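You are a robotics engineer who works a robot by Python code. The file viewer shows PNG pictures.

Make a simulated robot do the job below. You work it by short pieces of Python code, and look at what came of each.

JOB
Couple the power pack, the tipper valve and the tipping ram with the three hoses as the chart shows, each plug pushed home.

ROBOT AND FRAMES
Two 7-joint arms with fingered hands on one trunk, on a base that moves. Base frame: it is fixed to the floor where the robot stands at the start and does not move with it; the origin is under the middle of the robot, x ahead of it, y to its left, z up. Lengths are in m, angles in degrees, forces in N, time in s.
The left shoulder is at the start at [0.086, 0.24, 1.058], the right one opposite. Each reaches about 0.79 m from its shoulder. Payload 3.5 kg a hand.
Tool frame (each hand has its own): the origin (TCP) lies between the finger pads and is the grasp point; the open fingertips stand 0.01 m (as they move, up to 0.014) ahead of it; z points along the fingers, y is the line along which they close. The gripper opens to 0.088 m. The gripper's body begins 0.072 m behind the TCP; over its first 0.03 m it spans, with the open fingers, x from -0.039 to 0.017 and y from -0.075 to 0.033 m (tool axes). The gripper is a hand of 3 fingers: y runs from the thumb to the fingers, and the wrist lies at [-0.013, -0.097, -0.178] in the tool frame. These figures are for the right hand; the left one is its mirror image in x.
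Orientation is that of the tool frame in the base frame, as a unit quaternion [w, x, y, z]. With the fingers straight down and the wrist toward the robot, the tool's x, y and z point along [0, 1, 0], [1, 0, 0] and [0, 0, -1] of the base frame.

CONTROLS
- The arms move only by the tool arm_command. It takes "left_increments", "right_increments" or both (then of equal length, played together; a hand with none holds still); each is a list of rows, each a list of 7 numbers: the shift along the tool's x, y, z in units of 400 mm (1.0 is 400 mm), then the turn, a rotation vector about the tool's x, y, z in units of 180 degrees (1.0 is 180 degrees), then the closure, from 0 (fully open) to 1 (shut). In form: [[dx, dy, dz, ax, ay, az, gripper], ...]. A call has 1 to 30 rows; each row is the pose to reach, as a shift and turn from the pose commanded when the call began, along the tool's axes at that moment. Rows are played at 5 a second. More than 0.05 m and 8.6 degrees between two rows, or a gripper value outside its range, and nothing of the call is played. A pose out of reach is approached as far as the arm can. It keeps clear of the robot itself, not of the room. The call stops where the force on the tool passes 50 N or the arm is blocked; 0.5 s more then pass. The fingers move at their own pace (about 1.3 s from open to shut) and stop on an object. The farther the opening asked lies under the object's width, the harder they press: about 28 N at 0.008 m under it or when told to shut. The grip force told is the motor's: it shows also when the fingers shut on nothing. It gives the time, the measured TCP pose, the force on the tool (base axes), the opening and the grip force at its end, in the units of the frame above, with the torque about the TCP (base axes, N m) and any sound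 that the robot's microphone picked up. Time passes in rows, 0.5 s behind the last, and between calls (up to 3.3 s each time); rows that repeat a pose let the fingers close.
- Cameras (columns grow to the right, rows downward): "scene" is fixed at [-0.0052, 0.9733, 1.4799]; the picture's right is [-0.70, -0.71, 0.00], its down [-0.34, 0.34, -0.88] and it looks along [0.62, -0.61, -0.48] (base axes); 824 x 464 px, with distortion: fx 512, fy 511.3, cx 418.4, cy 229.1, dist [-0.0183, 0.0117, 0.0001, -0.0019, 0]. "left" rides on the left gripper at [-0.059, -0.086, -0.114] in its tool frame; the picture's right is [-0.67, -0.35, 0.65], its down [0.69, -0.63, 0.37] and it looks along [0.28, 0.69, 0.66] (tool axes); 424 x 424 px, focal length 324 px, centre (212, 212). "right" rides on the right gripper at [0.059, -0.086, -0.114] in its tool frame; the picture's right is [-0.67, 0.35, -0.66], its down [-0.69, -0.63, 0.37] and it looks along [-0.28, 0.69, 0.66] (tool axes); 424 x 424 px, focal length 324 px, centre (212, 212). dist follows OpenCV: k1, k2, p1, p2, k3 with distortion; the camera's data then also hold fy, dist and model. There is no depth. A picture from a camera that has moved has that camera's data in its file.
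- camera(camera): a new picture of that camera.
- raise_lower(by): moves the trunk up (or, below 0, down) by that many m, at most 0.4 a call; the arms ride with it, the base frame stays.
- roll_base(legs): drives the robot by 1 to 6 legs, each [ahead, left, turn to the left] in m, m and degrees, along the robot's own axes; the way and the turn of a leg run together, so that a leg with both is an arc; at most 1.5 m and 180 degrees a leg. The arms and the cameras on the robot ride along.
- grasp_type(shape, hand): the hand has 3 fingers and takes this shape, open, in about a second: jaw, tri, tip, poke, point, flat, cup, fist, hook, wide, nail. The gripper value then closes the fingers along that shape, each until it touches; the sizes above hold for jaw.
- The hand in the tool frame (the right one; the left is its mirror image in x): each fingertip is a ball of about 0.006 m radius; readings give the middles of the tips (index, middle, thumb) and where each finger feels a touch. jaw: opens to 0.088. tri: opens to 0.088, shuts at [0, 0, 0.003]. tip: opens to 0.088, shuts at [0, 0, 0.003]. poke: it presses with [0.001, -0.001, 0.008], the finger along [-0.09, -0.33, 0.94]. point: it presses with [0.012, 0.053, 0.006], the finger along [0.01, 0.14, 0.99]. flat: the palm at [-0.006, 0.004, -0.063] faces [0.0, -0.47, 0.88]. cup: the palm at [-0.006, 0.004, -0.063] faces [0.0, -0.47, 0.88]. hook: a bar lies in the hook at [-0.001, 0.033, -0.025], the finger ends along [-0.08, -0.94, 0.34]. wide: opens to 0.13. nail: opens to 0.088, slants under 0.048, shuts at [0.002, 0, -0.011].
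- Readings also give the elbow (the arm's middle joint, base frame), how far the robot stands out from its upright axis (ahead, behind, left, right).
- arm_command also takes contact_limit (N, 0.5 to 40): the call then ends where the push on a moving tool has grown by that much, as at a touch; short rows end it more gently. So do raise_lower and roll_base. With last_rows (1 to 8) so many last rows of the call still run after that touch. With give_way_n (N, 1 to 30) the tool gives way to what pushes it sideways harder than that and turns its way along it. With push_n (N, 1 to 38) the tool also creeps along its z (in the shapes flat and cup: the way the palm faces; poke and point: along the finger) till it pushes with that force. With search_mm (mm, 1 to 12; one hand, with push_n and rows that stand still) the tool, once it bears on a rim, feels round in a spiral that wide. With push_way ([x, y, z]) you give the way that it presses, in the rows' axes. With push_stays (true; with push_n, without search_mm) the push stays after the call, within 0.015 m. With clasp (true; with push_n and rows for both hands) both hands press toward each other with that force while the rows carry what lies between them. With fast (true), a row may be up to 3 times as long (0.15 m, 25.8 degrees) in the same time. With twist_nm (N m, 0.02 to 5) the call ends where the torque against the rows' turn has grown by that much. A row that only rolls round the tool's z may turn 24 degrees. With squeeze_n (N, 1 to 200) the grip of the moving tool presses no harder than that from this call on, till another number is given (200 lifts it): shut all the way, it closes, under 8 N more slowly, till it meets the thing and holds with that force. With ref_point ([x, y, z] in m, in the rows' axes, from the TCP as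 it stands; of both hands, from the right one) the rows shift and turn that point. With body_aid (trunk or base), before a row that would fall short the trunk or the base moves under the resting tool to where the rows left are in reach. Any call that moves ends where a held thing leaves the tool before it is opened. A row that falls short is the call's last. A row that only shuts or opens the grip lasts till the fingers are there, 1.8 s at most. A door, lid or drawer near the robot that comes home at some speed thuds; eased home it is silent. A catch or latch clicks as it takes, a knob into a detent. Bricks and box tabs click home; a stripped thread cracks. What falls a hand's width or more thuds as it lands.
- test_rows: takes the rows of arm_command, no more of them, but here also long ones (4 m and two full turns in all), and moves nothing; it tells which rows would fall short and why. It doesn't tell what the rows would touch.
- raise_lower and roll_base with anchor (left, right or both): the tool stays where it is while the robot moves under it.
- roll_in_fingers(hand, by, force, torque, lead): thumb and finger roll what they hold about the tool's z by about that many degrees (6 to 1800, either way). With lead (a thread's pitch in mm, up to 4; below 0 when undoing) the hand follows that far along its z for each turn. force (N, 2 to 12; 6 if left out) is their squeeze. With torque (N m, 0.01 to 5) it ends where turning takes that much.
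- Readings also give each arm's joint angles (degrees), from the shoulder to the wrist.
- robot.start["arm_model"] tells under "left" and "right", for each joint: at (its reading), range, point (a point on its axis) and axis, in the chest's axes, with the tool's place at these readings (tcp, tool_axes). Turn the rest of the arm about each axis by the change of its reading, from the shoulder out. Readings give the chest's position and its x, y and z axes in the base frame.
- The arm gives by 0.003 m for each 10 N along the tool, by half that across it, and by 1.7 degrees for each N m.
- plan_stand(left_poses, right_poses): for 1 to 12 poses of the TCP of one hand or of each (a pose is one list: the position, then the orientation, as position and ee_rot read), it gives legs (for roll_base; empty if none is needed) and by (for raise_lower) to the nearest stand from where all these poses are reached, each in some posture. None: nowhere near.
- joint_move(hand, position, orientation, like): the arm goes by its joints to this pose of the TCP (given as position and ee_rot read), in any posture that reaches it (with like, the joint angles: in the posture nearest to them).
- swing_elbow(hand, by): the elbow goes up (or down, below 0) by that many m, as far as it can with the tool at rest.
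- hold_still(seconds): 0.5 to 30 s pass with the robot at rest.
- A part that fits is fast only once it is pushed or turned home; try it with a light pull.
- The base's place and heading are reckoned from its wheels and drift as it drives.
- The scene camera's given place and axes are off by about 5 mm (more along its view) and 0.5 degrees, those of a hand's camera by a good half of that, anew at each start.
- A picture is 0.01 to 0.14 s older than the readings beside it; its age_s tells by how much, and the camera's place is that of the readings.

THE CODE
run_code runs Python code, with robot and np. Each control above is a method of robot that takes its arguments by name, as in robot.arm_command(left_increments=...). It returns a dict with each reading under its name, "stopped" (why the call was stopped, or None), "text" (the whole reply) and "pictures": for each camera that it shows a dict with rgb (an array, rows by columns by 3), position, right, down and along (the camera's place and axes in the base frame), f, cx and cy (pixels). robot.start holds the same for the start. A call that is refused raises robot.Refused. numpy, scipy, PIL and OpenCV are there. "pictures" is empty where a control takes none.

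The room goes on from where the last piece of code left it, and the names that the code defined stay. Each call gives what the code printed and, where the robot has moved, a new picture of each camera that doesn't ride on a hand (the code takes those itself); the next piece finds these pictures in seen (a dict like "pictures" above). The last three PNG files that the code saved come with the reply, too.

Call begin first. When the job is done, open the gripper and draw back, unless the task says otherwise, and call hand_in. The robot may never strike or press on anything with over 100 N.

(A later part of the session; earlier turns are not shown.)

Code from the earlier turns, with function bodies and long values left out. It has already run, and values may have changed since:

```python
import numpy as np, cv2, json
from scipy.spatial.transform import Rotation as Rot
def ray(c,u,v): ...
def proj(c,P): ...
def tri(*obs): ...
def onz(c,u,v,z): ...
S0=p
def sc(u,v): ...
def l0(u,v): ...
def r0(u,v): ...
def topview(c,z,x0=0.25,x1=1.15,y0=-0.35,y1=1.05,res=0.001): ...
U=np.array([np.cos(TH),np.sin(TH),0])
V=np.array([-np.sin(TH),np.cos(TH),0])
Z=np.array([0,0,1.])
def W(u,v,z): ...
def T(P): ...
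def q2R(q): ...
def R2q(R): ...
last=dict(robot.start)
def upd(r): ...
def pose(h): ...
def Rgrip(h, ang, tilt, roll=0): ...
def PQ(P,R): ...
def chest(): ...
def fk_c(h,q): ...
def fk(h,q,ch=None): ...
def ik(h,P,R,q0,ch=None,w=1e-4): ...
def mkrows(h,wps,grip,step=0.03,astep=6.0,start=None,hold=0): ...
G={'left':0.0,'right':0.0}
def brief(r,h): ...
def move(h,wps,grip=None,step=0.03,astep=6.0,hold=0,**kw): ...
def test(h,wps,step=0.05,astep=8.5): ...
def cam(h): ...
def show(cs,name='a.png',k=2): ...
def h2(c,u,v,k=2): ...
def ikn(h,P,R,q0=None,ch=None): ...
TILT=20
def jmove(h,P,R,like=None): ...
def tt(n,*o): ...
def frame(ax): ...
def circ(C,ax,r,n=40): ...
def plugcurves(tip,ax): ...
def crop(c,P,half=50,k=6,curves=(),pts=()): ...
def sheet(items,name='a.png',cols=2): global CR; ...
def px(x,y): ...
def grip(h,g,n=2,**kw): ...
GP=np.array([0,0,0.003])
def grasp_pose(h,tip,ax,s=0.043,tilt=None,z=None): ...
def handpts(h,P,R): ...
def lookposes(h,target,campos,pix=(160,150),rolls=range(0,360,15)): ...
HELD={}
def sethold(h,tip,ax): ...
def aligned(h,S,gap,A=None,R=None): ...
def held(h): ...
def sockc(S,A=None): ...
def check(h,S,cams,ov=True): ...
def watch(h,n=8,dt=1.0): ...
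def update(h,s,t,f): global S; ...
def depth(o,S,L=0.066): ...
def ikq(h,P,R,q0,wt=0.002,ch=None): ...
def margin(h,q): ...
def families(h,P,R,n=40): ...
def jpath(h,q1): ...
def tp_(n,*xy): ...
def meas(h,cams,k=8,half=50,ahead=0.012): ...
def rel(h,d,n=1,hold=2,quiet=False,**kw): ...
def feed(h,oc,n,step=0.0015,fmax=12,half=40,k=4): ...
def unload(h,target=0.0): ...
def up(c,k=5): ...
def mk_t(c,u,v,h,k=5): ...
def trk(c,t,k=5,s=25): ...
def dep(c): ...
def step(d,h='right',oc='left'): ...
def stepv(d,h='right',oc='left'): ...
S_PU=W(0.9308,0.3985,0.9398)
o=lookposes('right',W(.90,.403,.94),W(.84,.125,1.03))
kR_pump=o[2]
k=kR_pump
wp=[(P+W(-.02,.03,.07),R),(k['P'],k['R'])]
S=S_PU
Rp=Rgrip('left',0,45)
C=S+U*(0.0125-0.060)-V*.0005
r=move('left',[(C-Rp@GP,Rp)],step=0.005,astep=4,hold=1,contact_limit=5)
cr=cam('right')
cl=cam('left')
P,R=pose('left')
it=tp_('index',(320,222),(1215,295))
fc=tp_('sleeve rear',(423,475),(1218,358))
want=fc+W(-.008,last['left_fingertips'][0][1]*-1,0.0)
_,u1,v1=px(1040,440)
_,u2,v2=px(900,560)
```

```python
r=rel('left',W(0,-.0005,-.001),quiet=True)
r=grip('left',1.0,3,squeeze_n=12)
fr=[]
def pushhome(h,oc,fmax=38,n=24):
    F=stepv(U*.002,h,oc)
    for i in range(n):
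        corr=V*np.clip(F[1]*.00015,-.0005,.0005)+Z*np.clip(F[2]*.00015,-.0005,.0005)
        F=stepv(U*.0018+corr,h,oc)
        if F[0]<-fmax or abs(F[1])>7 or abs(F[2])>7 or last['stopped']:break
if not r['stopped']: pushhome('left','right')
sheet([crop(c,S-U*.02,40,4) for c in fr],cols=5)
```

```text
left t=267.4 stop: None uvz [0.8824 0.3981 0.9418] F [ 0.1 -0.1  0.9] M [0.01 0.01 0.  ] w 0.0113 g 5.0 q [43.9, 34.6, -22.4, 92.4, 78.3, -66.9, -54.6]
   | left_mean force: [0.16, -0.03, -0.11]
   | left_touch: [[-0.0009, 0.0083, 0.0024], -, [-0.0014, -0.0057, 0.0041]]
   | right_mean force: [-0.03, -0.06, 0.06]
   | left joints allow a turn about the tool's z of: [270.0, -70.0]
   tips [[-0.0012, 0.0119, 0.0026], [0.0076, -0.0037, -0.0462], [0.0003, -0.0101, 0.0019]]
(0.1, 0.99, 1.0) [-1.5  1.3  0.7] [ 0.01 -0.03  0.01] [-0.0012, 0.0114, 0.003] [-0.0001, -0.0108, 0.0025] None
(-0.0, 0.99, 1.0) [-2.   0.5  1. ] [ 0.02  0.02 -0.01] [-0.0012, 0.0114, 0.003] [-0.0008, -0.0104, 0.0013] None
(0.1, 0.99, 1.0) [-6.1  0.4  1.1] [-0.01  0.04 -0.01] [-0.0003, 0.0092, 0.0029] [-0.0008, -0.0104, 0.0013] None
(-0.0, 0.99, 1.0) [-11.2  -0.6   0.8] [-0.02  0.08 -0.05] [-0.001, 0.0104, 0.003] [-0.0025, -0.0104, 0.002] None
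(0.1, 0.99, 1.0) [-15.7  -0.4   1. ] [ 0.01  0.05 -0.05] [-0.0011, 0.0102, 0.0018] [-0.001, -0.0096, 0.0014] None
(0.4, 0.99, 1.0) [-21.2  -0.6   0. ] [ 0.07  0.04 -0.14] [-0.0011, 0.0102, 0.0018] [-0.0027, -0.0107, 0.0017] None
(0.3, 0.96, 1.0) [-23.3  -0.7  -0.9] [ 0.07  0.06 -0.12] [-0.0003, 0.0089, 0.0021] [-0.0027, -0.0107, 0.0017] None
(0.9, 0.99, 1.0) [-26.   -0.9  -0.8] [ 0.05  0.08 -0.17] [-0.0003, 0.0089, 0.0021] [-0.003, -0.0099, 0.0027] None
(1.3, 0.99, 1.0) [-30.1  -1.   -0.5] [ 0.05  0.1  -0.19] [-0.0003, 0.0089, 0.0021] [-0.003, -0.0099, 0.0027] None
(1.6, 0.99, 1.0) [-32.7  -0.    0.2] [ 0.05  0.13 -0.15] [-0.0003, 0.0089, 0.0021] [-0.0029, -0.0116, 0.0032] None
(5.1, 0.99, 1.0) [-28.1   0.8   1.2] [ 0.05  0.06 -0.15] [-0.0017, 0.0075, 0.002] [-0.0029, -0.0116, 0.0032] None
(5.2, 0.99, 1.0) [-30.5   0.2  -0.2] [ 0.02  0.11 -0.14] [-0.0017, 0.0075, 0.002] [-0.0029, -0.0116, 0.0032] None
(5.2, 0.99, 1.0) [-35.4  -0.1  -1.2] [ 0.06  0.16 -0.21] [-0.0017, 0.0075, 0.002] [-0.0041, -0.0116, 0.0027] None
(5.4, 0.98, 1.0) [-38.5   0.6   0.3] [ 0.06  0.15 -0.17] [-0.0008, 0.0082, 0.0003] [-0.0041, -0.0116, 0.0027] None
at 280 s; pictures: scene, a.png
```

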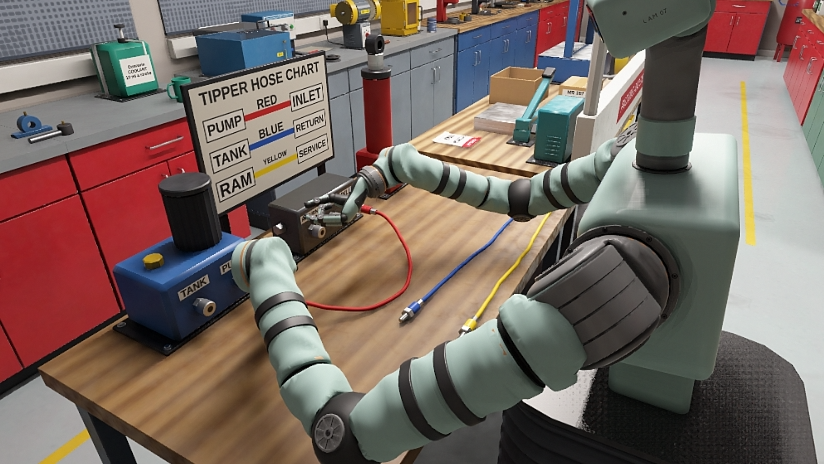

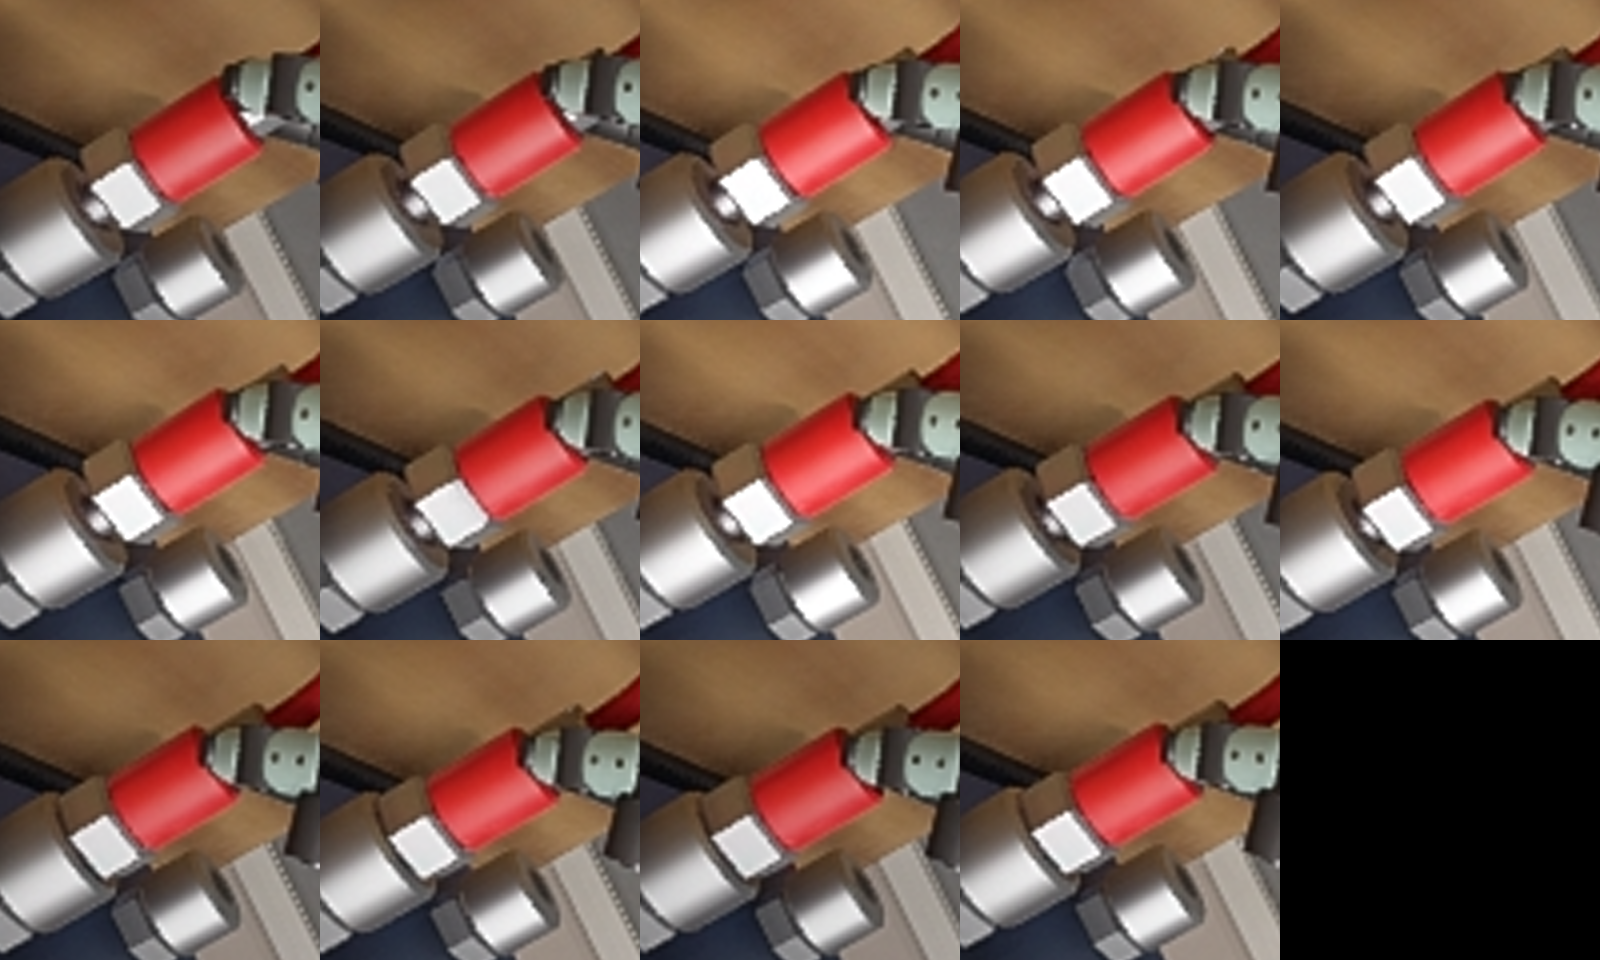

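```python
def release(h,oc):
    for i in range(10):
        r=rel(h,-U*.004,2,quiet=True,hold=2);F=T(r[h+'_mean force'])
        if F[0]>-9:break
    print(np.round(F,1))
    r=grip(h,0.6,1)
    r=rel(h,Z*.05-U*.018,5,contact_limit=5)
    c=cam(oc);print(dep(c));c2=cam(h);sheet([crop(c,S-U*.02,44,9),crop(c2,S-U*.02,44,9)])
release('left','right')
```

```text
[-5.   1.8  5.5]
left t=286.2 stop: None uvz [0.8899 0.3973 0.9435] F [ 0.1 -0.4 -0.1] M [0.   0.   0.01] w 0.0348 g 0.0 q [44.9, 33.6, -21.7, 90.6, 78.7, -67.4, -55.7]
   | left_mean force: [-0.43, 0.32, 0.33]
   | right_mean force: [0.06, -0.02, -0.08]
   | left joints allow a turn about the tool's z of: [270.0, -70.0]
   tips [[0.0005, 0.0233, 0.0033], [0.0066, -0.0029, -0.0402], [0.0002, -0.0257, 0.0033]]
left t=288.9 stop: None uvz [0.8718 0.3988 0.9937] F [0.2 0.4 0.3] M [ 0.03 -0.01  0.01] w 0.0348 g 0.0 q [47.5, 38.0, -21.5, 97.9, 81.7, -73.4, -46.0]
   | left_mean force: [0.34, 0.16, 0.03]
   | right_mean force: [0.49, 0.06, -0.6]
   | left joints allow a turn about the tool's z of: [260.0, -80.0]
(4.6, 0.99, 1.0)
at 289 s; pictures: scene, a.png
```

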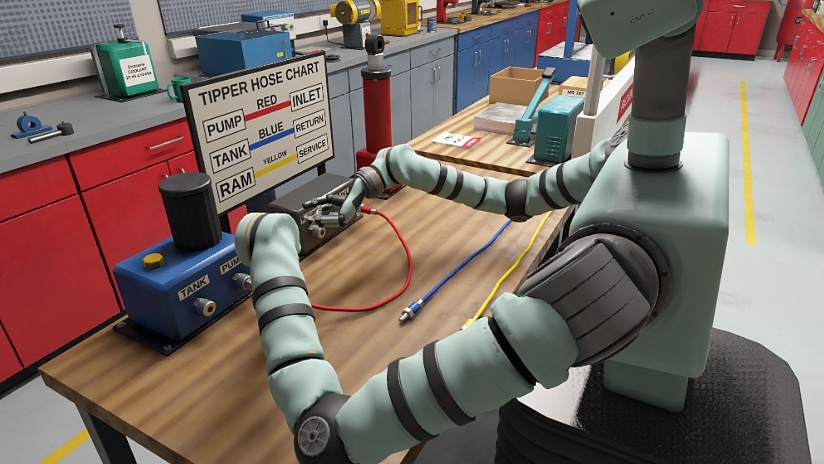

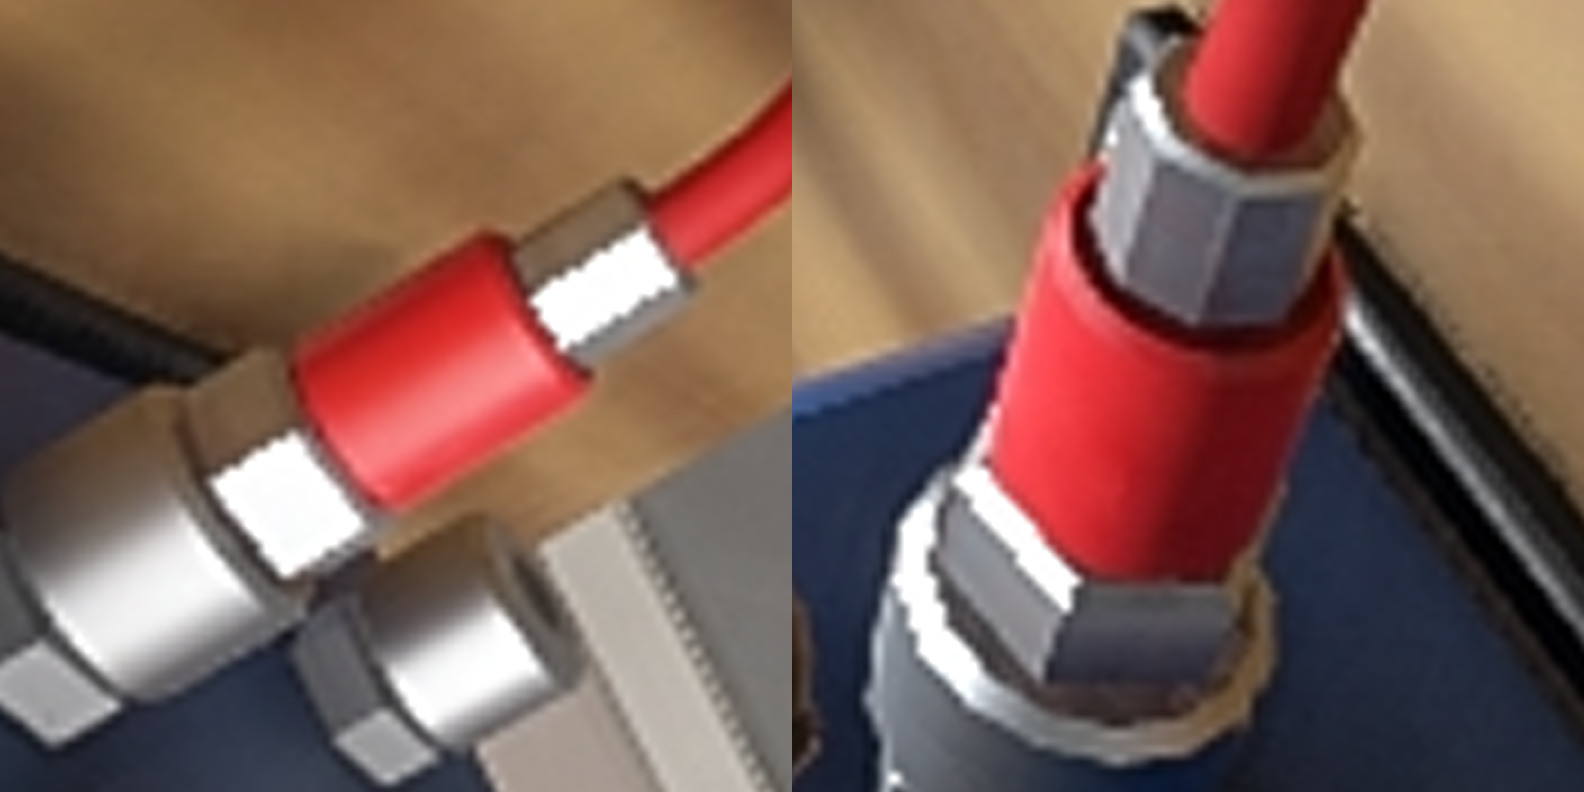

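```python
P,R=pose('left')
r=move('left',[(P+W(-.03,0,.04),R),(W(.72,.52,1.04),Rgrip('left',85,10))],step=0.02,astep=5,hold=1);print(T(r['left_elbow']))
r=upd(robot.grasp_type(shape='jaw',hand='left'));G['left']=0
P,R=pose('right')
wp=[(P+W(-.04,-.05,.05),R),(W(.78,.05,1.08),Rgrip('right',0,10))]
r=move('right',wp,step=0.02,astep=5,hold=1);print(T(r['right_elbow']))
r=upd(robot.grasp_type(shape='jaw',hand='right'));G['right']=0
wp=[(W(.68,-.10,1.08),Rgrip('right',-135,10))]
test('right',wp)
```

```text
left t=294.4 stop: None uvz [0.7193 0.519  1.0374] F [-0.2 -0.  -0.3] M [ 0.02  0.02 -0.03] w 0.0348 g 0.0 q [47.2, 63.4, -21.8, 131.1, 95.4, -125.7, 92.0]
   | left joints allow a turn about the tool's z of: [120.0, -50.0]
[0.4922 0.7369 1.0998]
right t=300.6 stop: None uvz [0.7778 0.0471 1.0789] F [-0.4 -0.6  0.1] M [0.03 0.02 0.  ] w 0.0139 g 0.2 q [68.0, 68.2, -39.3, 95.4, 137.7, -91.5, -25.0]
   | right joints allow a turn about the tool's z of: [140.0, -40.0]
[ 0.5284 -0.2042  1.1704]
every row is in reach
right fingertips at the last pose, as now bent (base frame): [[0.723, 0.085, 1.076], [0.717, 0.073, 1.078], [0.637, 0.126, 1.078]]
at 302 s; pictures: scene
```

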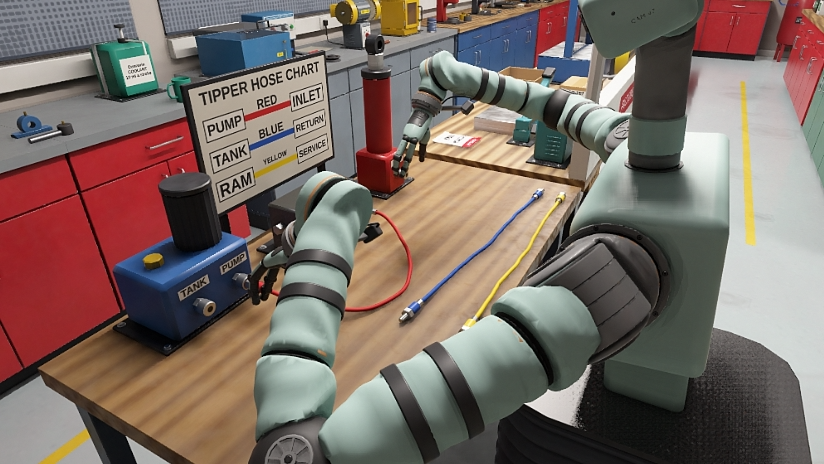

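```python
Rl=Rot.from_rotvec(U*np.radians(-25)).as_matrix()@Rgrip('right',-140,0)
wp=[(W(.72,-.05,1.10),Rgrip('right',-90,5)),(W(.66,-.15,1.12),Rl)]
test('right',wp)
r=move('right',wp,step=0.03,astep=6,hold=2);print(T(r['right_elbow']))
cN=cam('right');sN=robot.camera(camera='scene')['pictures']['scene']
sheet([crop(cN,(212,212),212,2),crop(S0,(620,120),106,4)])
```

```text
every row is in reach
right fingertips at the last pose, as now bent (base frame): [[0.719, 0.029, 1.133], [0.711, 0.018, 1.136], [0.635, 0.074, 1.103]]
right t=309.2 stop: None uvz [ 0.6617 -0.1483  1.1217] F [ 0.8 -0.1  0.6] M [-0.01  0.01  0.02] w 0.0868 g 0.1 q [88.6, 97.4, -68.8, 138.0, 122.8, -154.9, 161.1]
   | left_mean force: [-0.14, 0.19, -0.06]
   | right_mean force: [-0.05, -0.18, 0.12]
   | right joints allow a turn about the tool's z of: [0.0, -150.0]
[ 0.4208 -0.2505  1.2711]
at 309 s; pictures: scene, a.png
```

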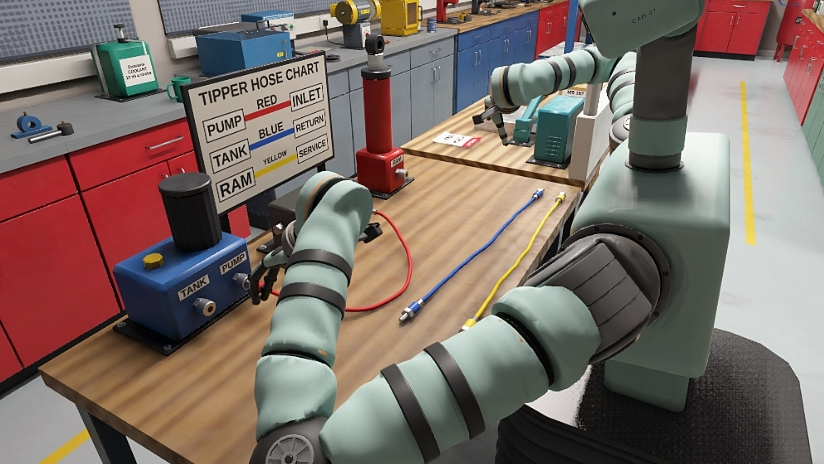

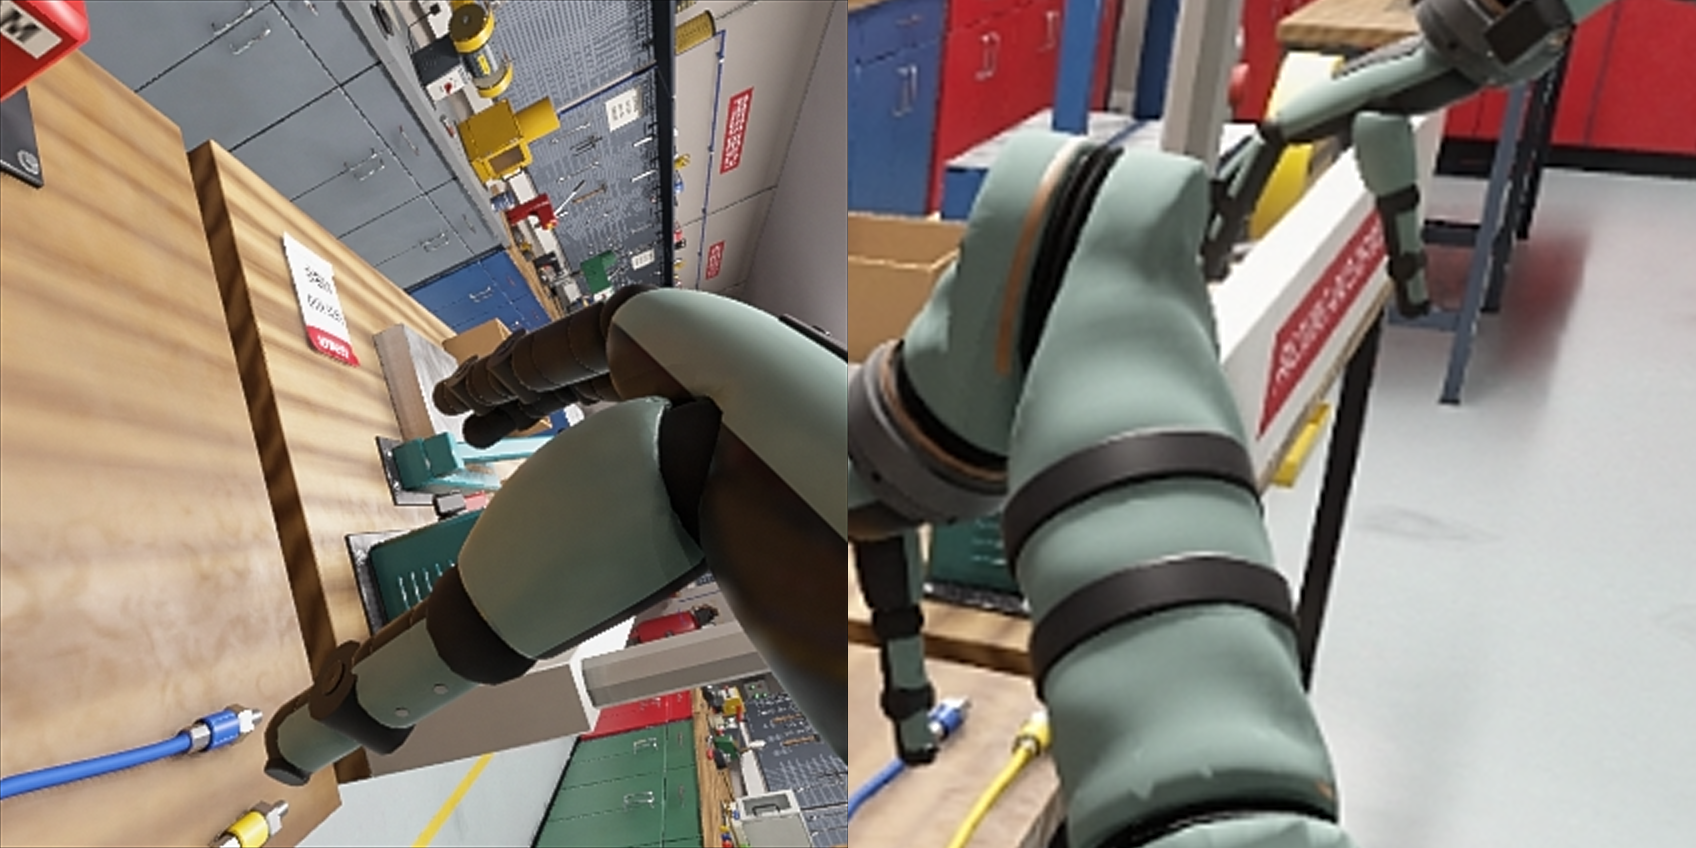

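```python
a1=px(592,731);a2=px(371,774);a3=px(342,805);a4=px(590,680);a5=px(227,727);a6=px(245,833)
tt('beam top',a1,(sN,593,120));tt('beam bottom',a2,(sN,585,181));print('corner',T(onz(*a3,.88)));tt('post foot',a4,(sN,589,114))
print(T(onz(*a5,.89)),T(onz(*a6,.89)))
sheet([crop(sN,(590,130),80,5)],cols=1)
```

```text
beam top [ 0.5138 -0.5139  1.0666] [5.3 5.3]
beam bottom [ 0.5108 -0.5418  0.8686] [1.8 1.8]
corner [ 0.5116 -0.473   0.88  ]
post foot [ 0.5367 -0.568   1.0666] [5.4 5.4]
[ 0.6025 -0.3551  0.89  ] [ 0.5434 -0.3516  0.89  ]
at 309 s; pictures: a.png
```

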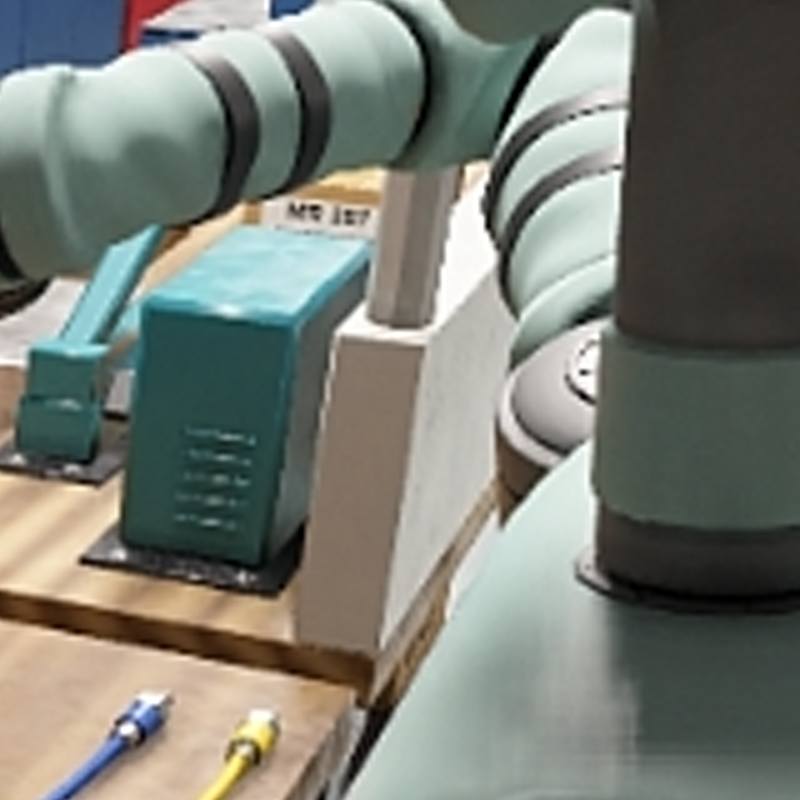

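```python
wp=[(W(.72,-.05,1.10),Rgrip('right',-90,5)),(W(.79,.12,1.07),Rgrip('right',-10,15))]
r=move('right',wp,step=0.03,astep=6,hold=1);print(T(r['right_elbow']))
def chs(dv,du=0):
    cp,cR=chest();return cp+V*dv+U*du,cR
for dv in [0,-.1,-.15,-.2,-.25]:
    q,e=ikn('left',W(.655,.26,.892),Rgrip('left',85,20),ch=chs(dv));print(dv,np.round(q),round(e,4),T(fk('left',q,chs(dv))[2][3]))
```

```text
right t=316.7 stop: None uvz [0.789  0.1207 1.0665] F [1.2 0.1 0.1] M [ 0.02 -0.02  0.  ] w 0.0868 g 0.1 q [71.9, 61.9, -45.2, 104.0, 114.9, -79.2, -6.5]
   | right joints allow a turn about the tool's z of: [120.0, -80.0]
[ 0.5552 -0.1794  1.1659]
0 [  34.   -2.  -49.  111.   48. -161.  104.] 0.0002 [0.4653 0.4476 0.9124]
-0.1 [  30.   15.  -44.  127.   58. -161.  104.] 0.0003 [0.4601 0.4431 0.9086]
-0.15 [  37.   35.  -50.  133.   71. -154.  115.] 0.0 [0.4924 0.4815 0.9624]
-0.2 [  31.   43.  -43.  137.   63. -140.  101.] 0.0 [0.4597 0.4746 0.9705]
-0.25 [  22.   49.  -32.  139.   57. -128.   86.] 0.0001 [0.4183 0.4581 0.9783]
at 317 s; pictures: scene
```

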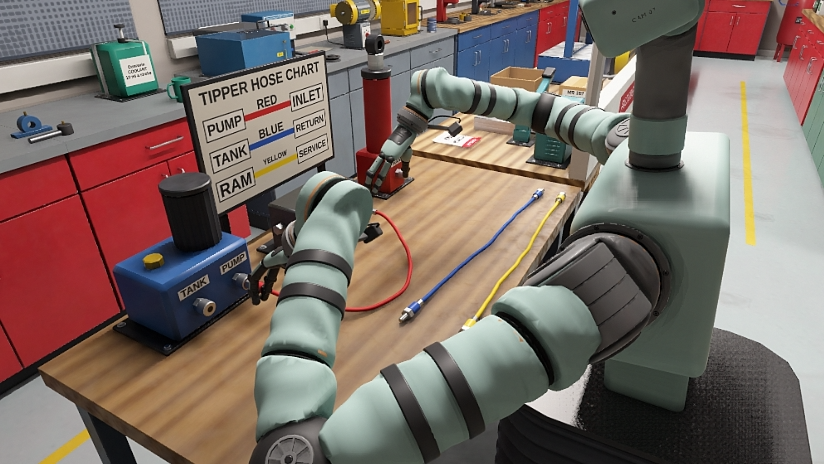

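```python
r=upd(robot.swing_elbow(hand='right',by=-0.08));print(T(r['right_elbow']))
r=upd(robot.roll_base(legs=[[-0.04,-0.22,0]]));print(r['stopped'],T(np.r_[r['robot x, y, heading'][:2],0]),r['robot x, y, heading'][2],T(r['right_elbow']))
r=move('left',(W(.63,.34,1.0),Rgrip('left',85,0)),grip=0.6,hold=2);LV=[cam('left')];print(T(r['left_elbow']))
r=move('left',(W(.655,.26,.97),Rgrip('left',85,20)),hold=2);LV.append(cam('left'));print(T(r['left_elbow']))
X=W(.655,.26,.89)
sheet([crop(c,X,80,5) for c in LV])
```

```text
[ 0.5688 -0.14    1.0896]
None [0.2277 0.0395 0.    ] 17.2 [ 0.5296 -0.3608  1.088 ]
left t=323.7 stop: None uvz [0.6276 0.3422 0.9993] F [-0.3 -0.9  0.6] M [ 0.   -0.02  0.03] w 0.0355 g 0.1 q [16.8, 64.8, 2.9, 137.8, 90.5, -108.7, 75.7]
   | left_mean force: [-0.3, -0.02, -0.12]
   | right_mean force: [-0.14, -0.15, -0.11]
   | left joints allow a turn about the tool's z of: [120.0, -50.0]
[0.3485 0.5482 1.056 ]
left t=325.2 stop: None uvz [0.6563 0.2575 0.9703] F [-1.1 -0.1 -0.4] M [ 0.02 -0.04 -0.02] w 0.0353 g 0.0 q [49.7, 55.0, -41.6, 135.8, 87.4, -140.8, 108.8]
   | left_mean force: [0.02, -0.66, -0.35]
   | right_mean force: [-0.19, 0.06, 0.16]
   | left joints allow a turn about the tool's z of: [150.0, -10.0]
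[0.4775 0.4808 1.0634]
at 325 s; pictures: scene, a.png
```

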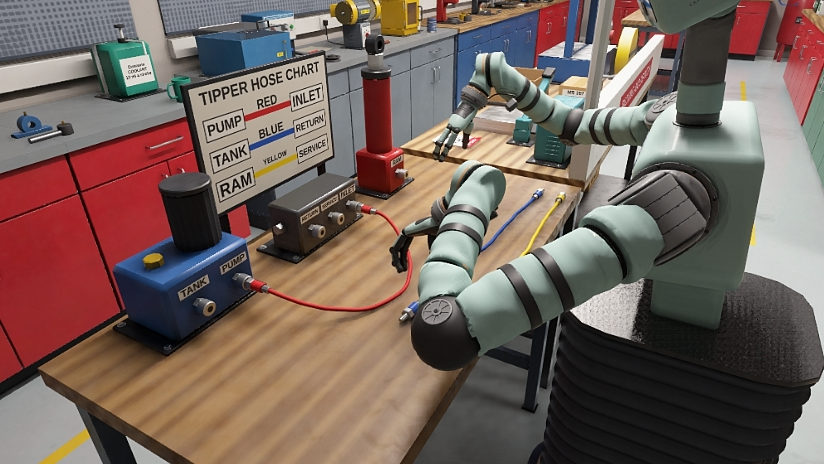

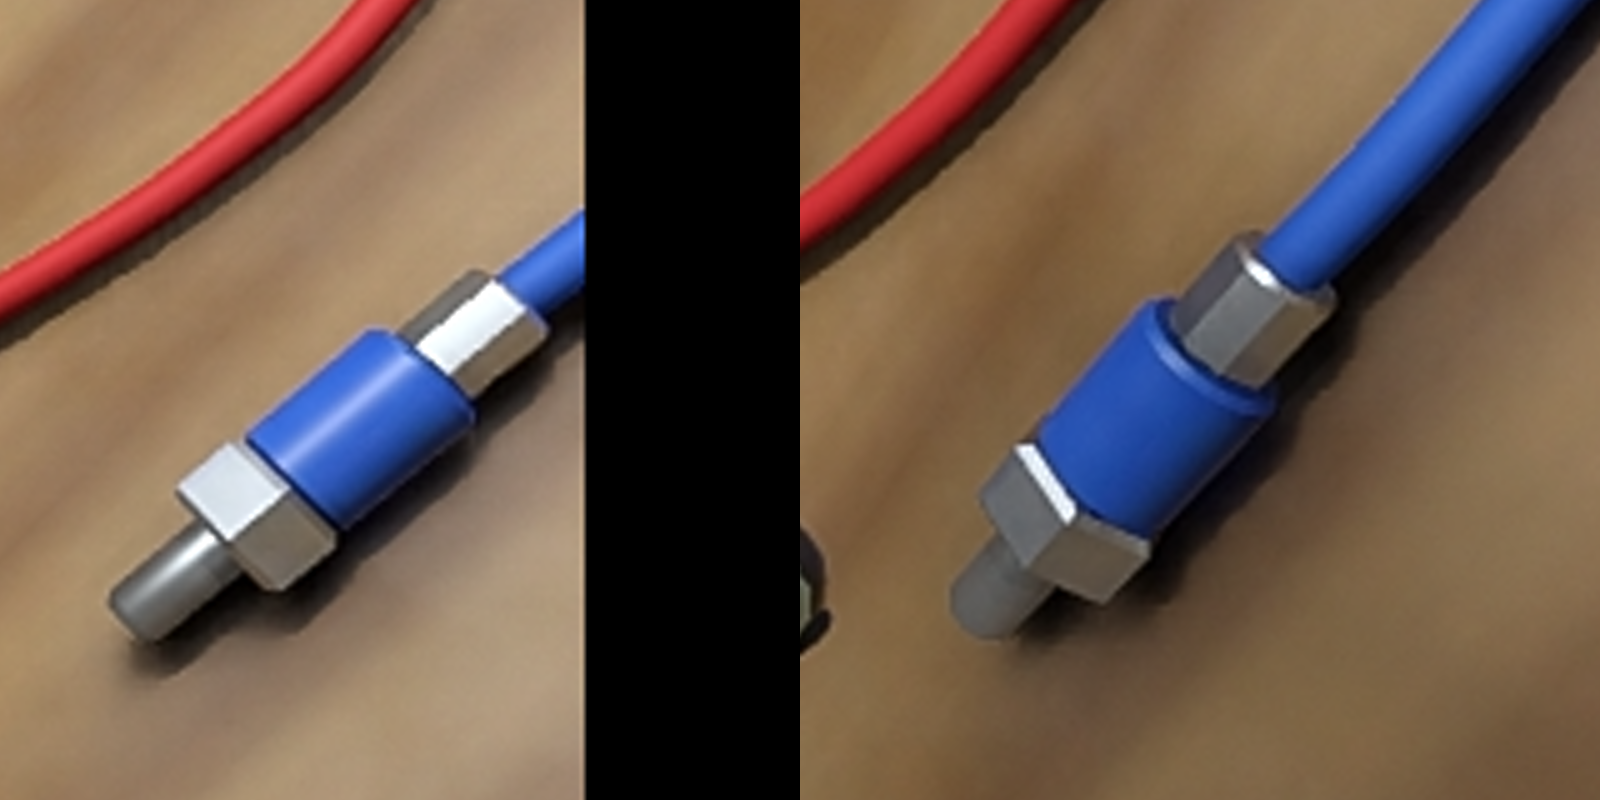

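```python
tip=tp_('tip',(131,620),(982,611));fe=tp_('fe',(515,299),(1289,268))
print('red hose',T(onz(*px(930,135),.885)))
ax=(tip-fe);ax[2]=0;ax/=np.linalg.norm(ax);print(T(ax),np.linalg.norm(tip-fe))
Pg,Rg=grasp_pose('left',tip,ax,s=0.044,z=0.890)
r=move('left',(Pg+Z*0.025,Rg),hold=1)
r=move('left',(Pg,Rg),step=0.003,contact_limit=3,hold=1);print(T(Pg),T(r['left_elbow']))
c=cam('left');P,R=pose('left');sheet([crop(c,P,100,4,plugcurves(tip,ax),[P+R@GP])],cols=1)
```

```text
tip [0.6622 0.307  0.8885] [0.6 0.6]
fe [0.6557 0.2403 0.8891] [0.7 0.7]
red hose [0.7168 0.2652 0.885 ]
[0.0975 0.9952 0.    ] 0.06701171407778936
left t=326.2 stop: None uvz [0.6566 0.2604 0.9181] F [-0.9  0.8  1.1] M [-0.01 -0.03  0.  ] w 0.0353 g 0.1 q [40.4, 52.0, -43.1, 133.1, 69.0, -130.7, 97.5]
   | left joints allow a turn about the tool's z of: [320.0, -20.0]
left t=328.4 stop: None uvz [0.6583 0.2646 0.8921] F [ 0.5 -0.1  0.6] M [0. 0. 0.] w 0.0353 g 0.0 q [37.5, 52.2, -44.8, 131.0, 60.6, -122.6, 93.1]
   | left_touch: [[-0.0076, 0.0247, 0.0099], -, -]
   | left joints allow a turn about the tool's z of: [310.0, -30.0]
[0.6578 0.2622 0.8928] [0.4362 0.483  1.0174]
at 328 s; pictures: scene, a.png
```

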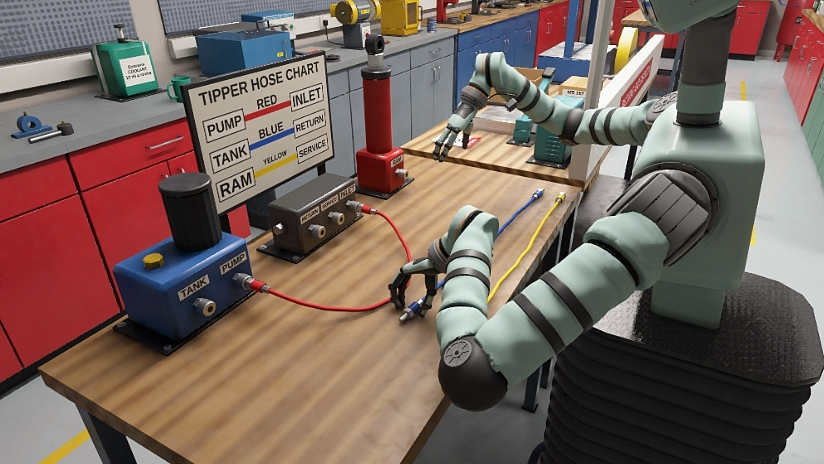

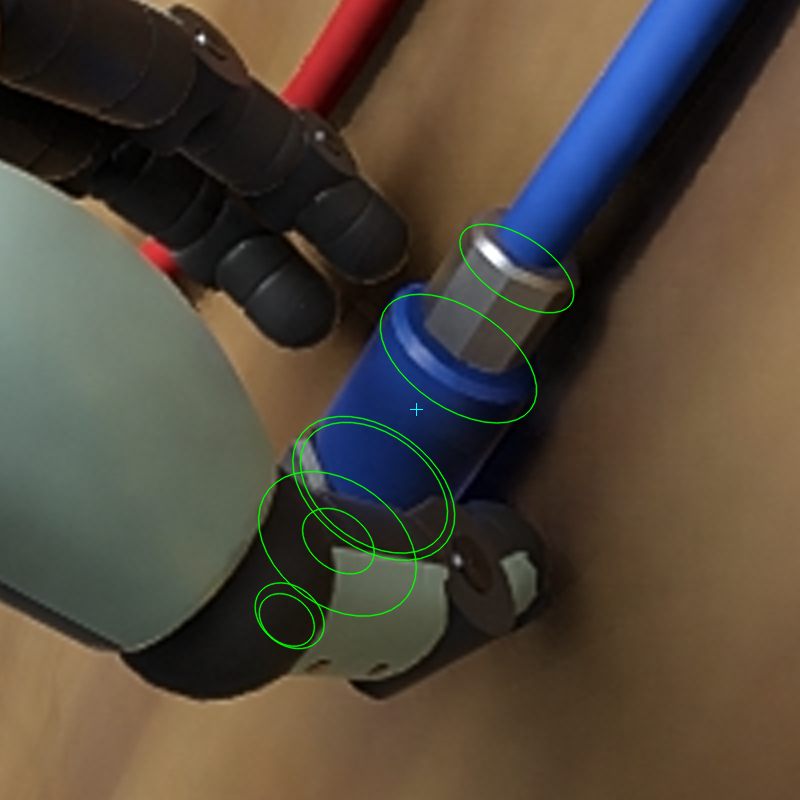

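```python
r=rel('left',-ax*.002+Z*.0005,quiet=True)
r=grip('left',1.0,3,squeeze_n=16)
P,R=pose('left')
r=move('left',(P+Z*0.06+U*.01,R),step=0.01,hold=1)
r=upd(robot.roll_base(legs=[[0.02,0.12,0],[0.02,0.13,0]]));print(r['stopped'],T(np.r_[r['robot x, y, heading'][:2],0]),r['robot x, y, heading'][2]);brief(r,'left')
show([cam('left'),cam('right')])
```

```text
left t=330.8 stop: None uvz [0.6586 0.2626 0.8931] F [-0.3  0.4  0.4] M [-0.02  0.01  0.01] w 0.0122 g 15.9 q [37.8, 51.7, -44.9, 131.0, 61.0, -123.4, 93.6]
   | left_mean force: [0.1, -0.21, 0.24]
   | left_touch: [[-0.0054, 0.0072, 0.0039], [0.0102, 0.0068, 0.0031], [-0.0007, -0.0123, 0.0025]]
   | right_mean force: [-0.01, 0.02, 0.08]
   | left joints allow a turn about the tool's z of: [310.0, -30.0]
   tips [[-0.0051, 0.0092, 0.0041], [0.0095, 0.0109, 0.0032], [-0.0005, -0.0158, 0.0015]]
left t=332.7 stop: None uvz [0.6682 0.2622 0.9532] F [-0.1 -1.4 -0.1] M [0.02 0.   0.02] w 0.0122 g 15.7 q [44.9, 53.1, -39.6, 133.1, 77.7, -134.1, 99.3]
   | left_touch: [[-0.0044, 0.0073, 0.0049], [0.0084, 0.007, 0.0034], [0.0007, -0.0128, 0.0012]]
   | left joints allow a turn about the tool's z of: [160.0, -10.0]
None [0.2687 0.2971 0.    ] 17.1
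left t=335.3 stop: None uvz [0.7092 0.519  0.9512] F [-0.2 -0.2 -1.4] M [-0.01 -0.01  0.04] w 0.0122 g 15.7 q [45.0, 53.1, -39.6, 133.0, 77.7, -134.2, 99.3]
   | left_touch: [[-0.0042, 0.0063, 0.004], [0.0095, 0.0072, 0.0034], [0.0011, -0.012, 0.0014]]
at 336 s; pictures: scene, a.png
```

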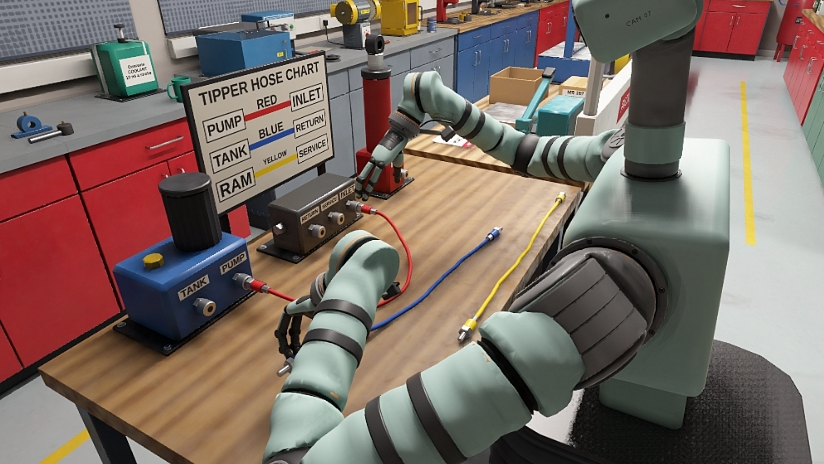

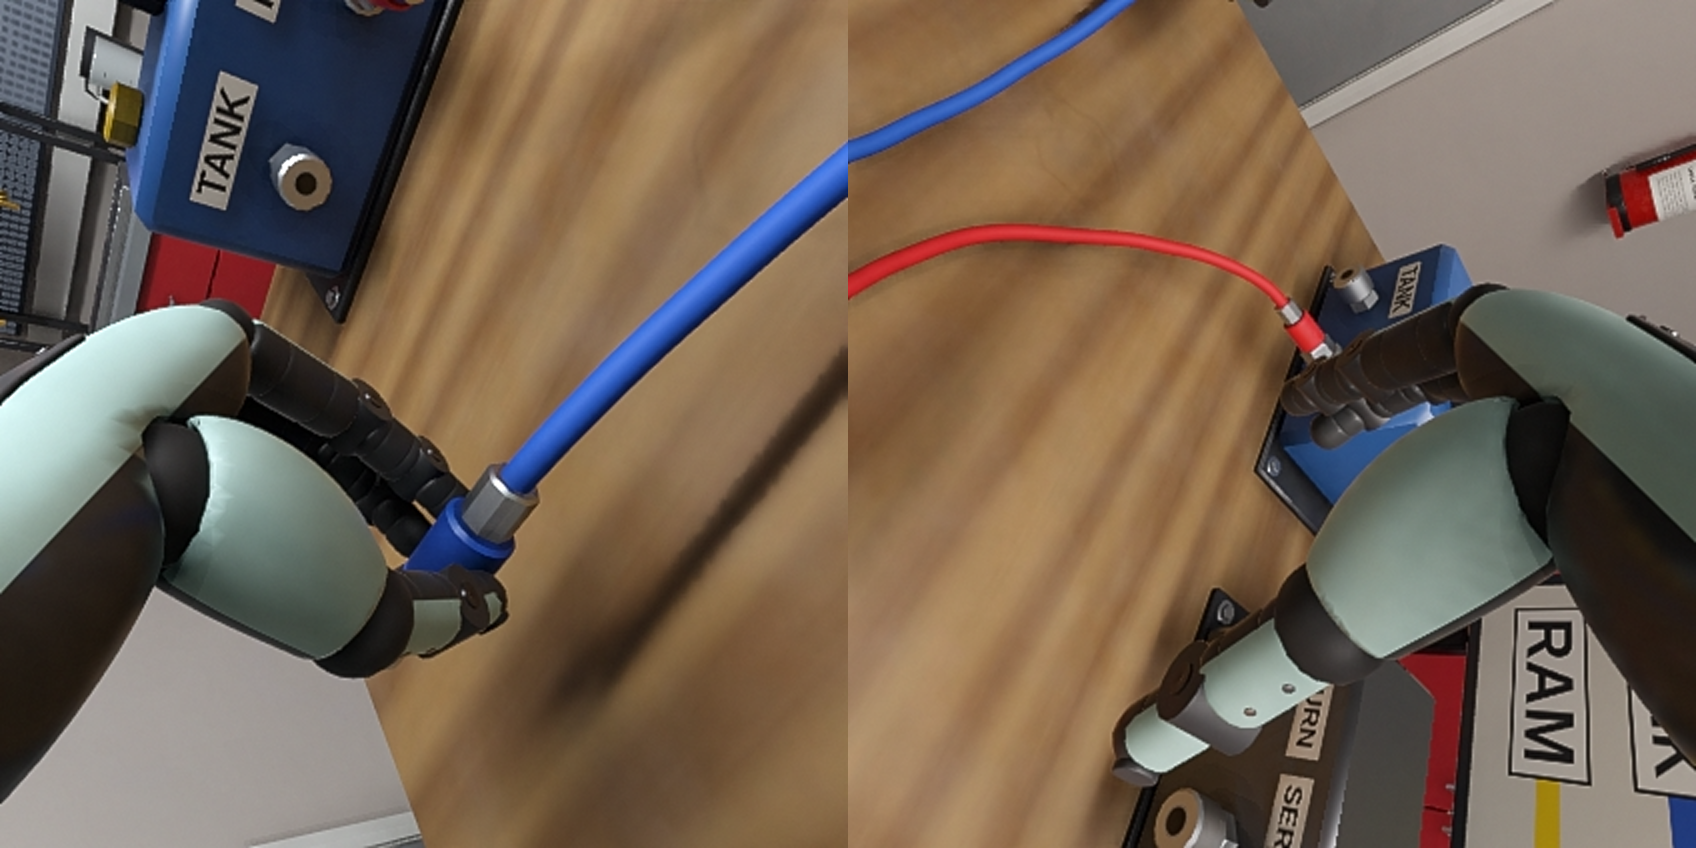

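```python
print(T(tri(h2(cam('left'),306,183),h2(cam('right'),1347-848,277))[0]))
wp=[(W(.78,.51,.955),Rgrip('left',45,TILT)),(W(.85,.489,.944),Rgrip('left',0,TILT))]
r=move('left',wp,step=0.012,astep=4,hold=2);print('elbow',T(r['left_elbow']))
o=lookposes('right',W(.90,.489,.94),W(.84,.215,1.05),rolls=range(0,91,15))
```

```text
[0.9325 0.4876 0.9407]
left t=341.3 stop: None uvz [0.8478 0.488  0.9473] F [-1.1  0.2 -0.9] M [0.02 0.   0.03] w 0.012 g 15.8 q [53.1, 47.6, -30.4, 84.1, 109.3, -83.2, -42.2]
   | left_mean force: [-0.25, -0.23, -0.89]
   | left_touch: [[-0.0056, 0.0069, 0.0024], [0.0102, 0.0072, 0.0028], [0.0006, -0.0115, 0.0019]]
   | right_mean force: [-0.15, -0.01, 0.09]
   | left joints allow a turn about the tool's z of: [200.0, -180.0]
elbow [0.5431 0.7085 1.0596]
0 q [  64.   35.  -55.   91.   91.  -27. -152.] tcp [0.852  0.369  1.0487] zmin 0.978 umax 0.876 v 0.173..0.410 elb [ 0.59 -0.04  1.06]
1 q [  68.   35.  -55.   89.   89.  -30. -132.] tcp [0.8668 0.3672 1.052 ] zmin 0.992 umax 0.898 v 0.178..0.412 elb [ 0.6  -0.03  1.08]
2 q [  70.   33.  -54.   85.   91.  -35. -117.] tcp [0.8817 0.3638 1.0517] zmin 1.007 umax 0.917 v 0.182..0.412 elb [ 0.61 -0.03  1.09]
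3 q [  72.   32.  -52.   80.   96.  -40. -105.] tcp [0.8957 0.3591 1.0477] zmin 1.021 umax 0.933 v 0.185..0.411 elb [ 0.61 -0.01  1.1 ]
at 341 s; pictures: scene
```

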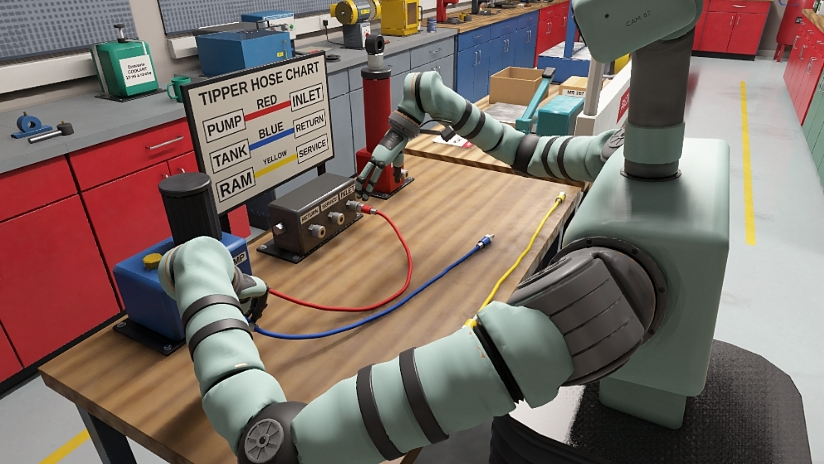

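```python
k=o[2]
wp=[(k['P'],k['R'])]
test('right',wp)
r=move('right',wp,grip=0.9,step=0.02,astep=5,hold=2);print(T(r['right_elbow']))
def nominal(h,s=0.044):
    a=np.array([np.cos(np.radians(TILT))*(1 if h=='left' else -1),0,np.sin(np.radians(TILT))]);HELD[h]=(GP+s*a,a)
nominal('left')
cr=cam('right');cl=cam('left');meas('left',[cl,cr],ahead=.018)
```

```text
every row is in reach
right fingertips at the last pose, as now bent (base frame): [[0.708, 0.632, 1.022], [0.704, 0.638, 1.034], [0.773, 0.578, 1.076]]
right t=346.1 stop: None uvz [0.8822 0.3678 1.0523] F [0.3 0.3 0.1] M [0.   0.   0.03] w 0.0076 g 0.1 q [55.9, 14.8, -24.3, 85.4, 81.0, -63.3, -118.2]
   | left_mean force: [-0.05, -0.31, -0.84]
   | left_touch: [[-0.0043, 0.007, 0.0033], [0.0083, 0.0067, 0.0019], [-0.0023, -0.0126, 0.0024]]
   | right_mean force: [0.08, 0.26, 0.31]
   | right joints allow a turn about the tool's z of: [90.0, -260.0]
[0.5772 0.0418 1.0076]
at 346 s; pictures: scene, a.png
```

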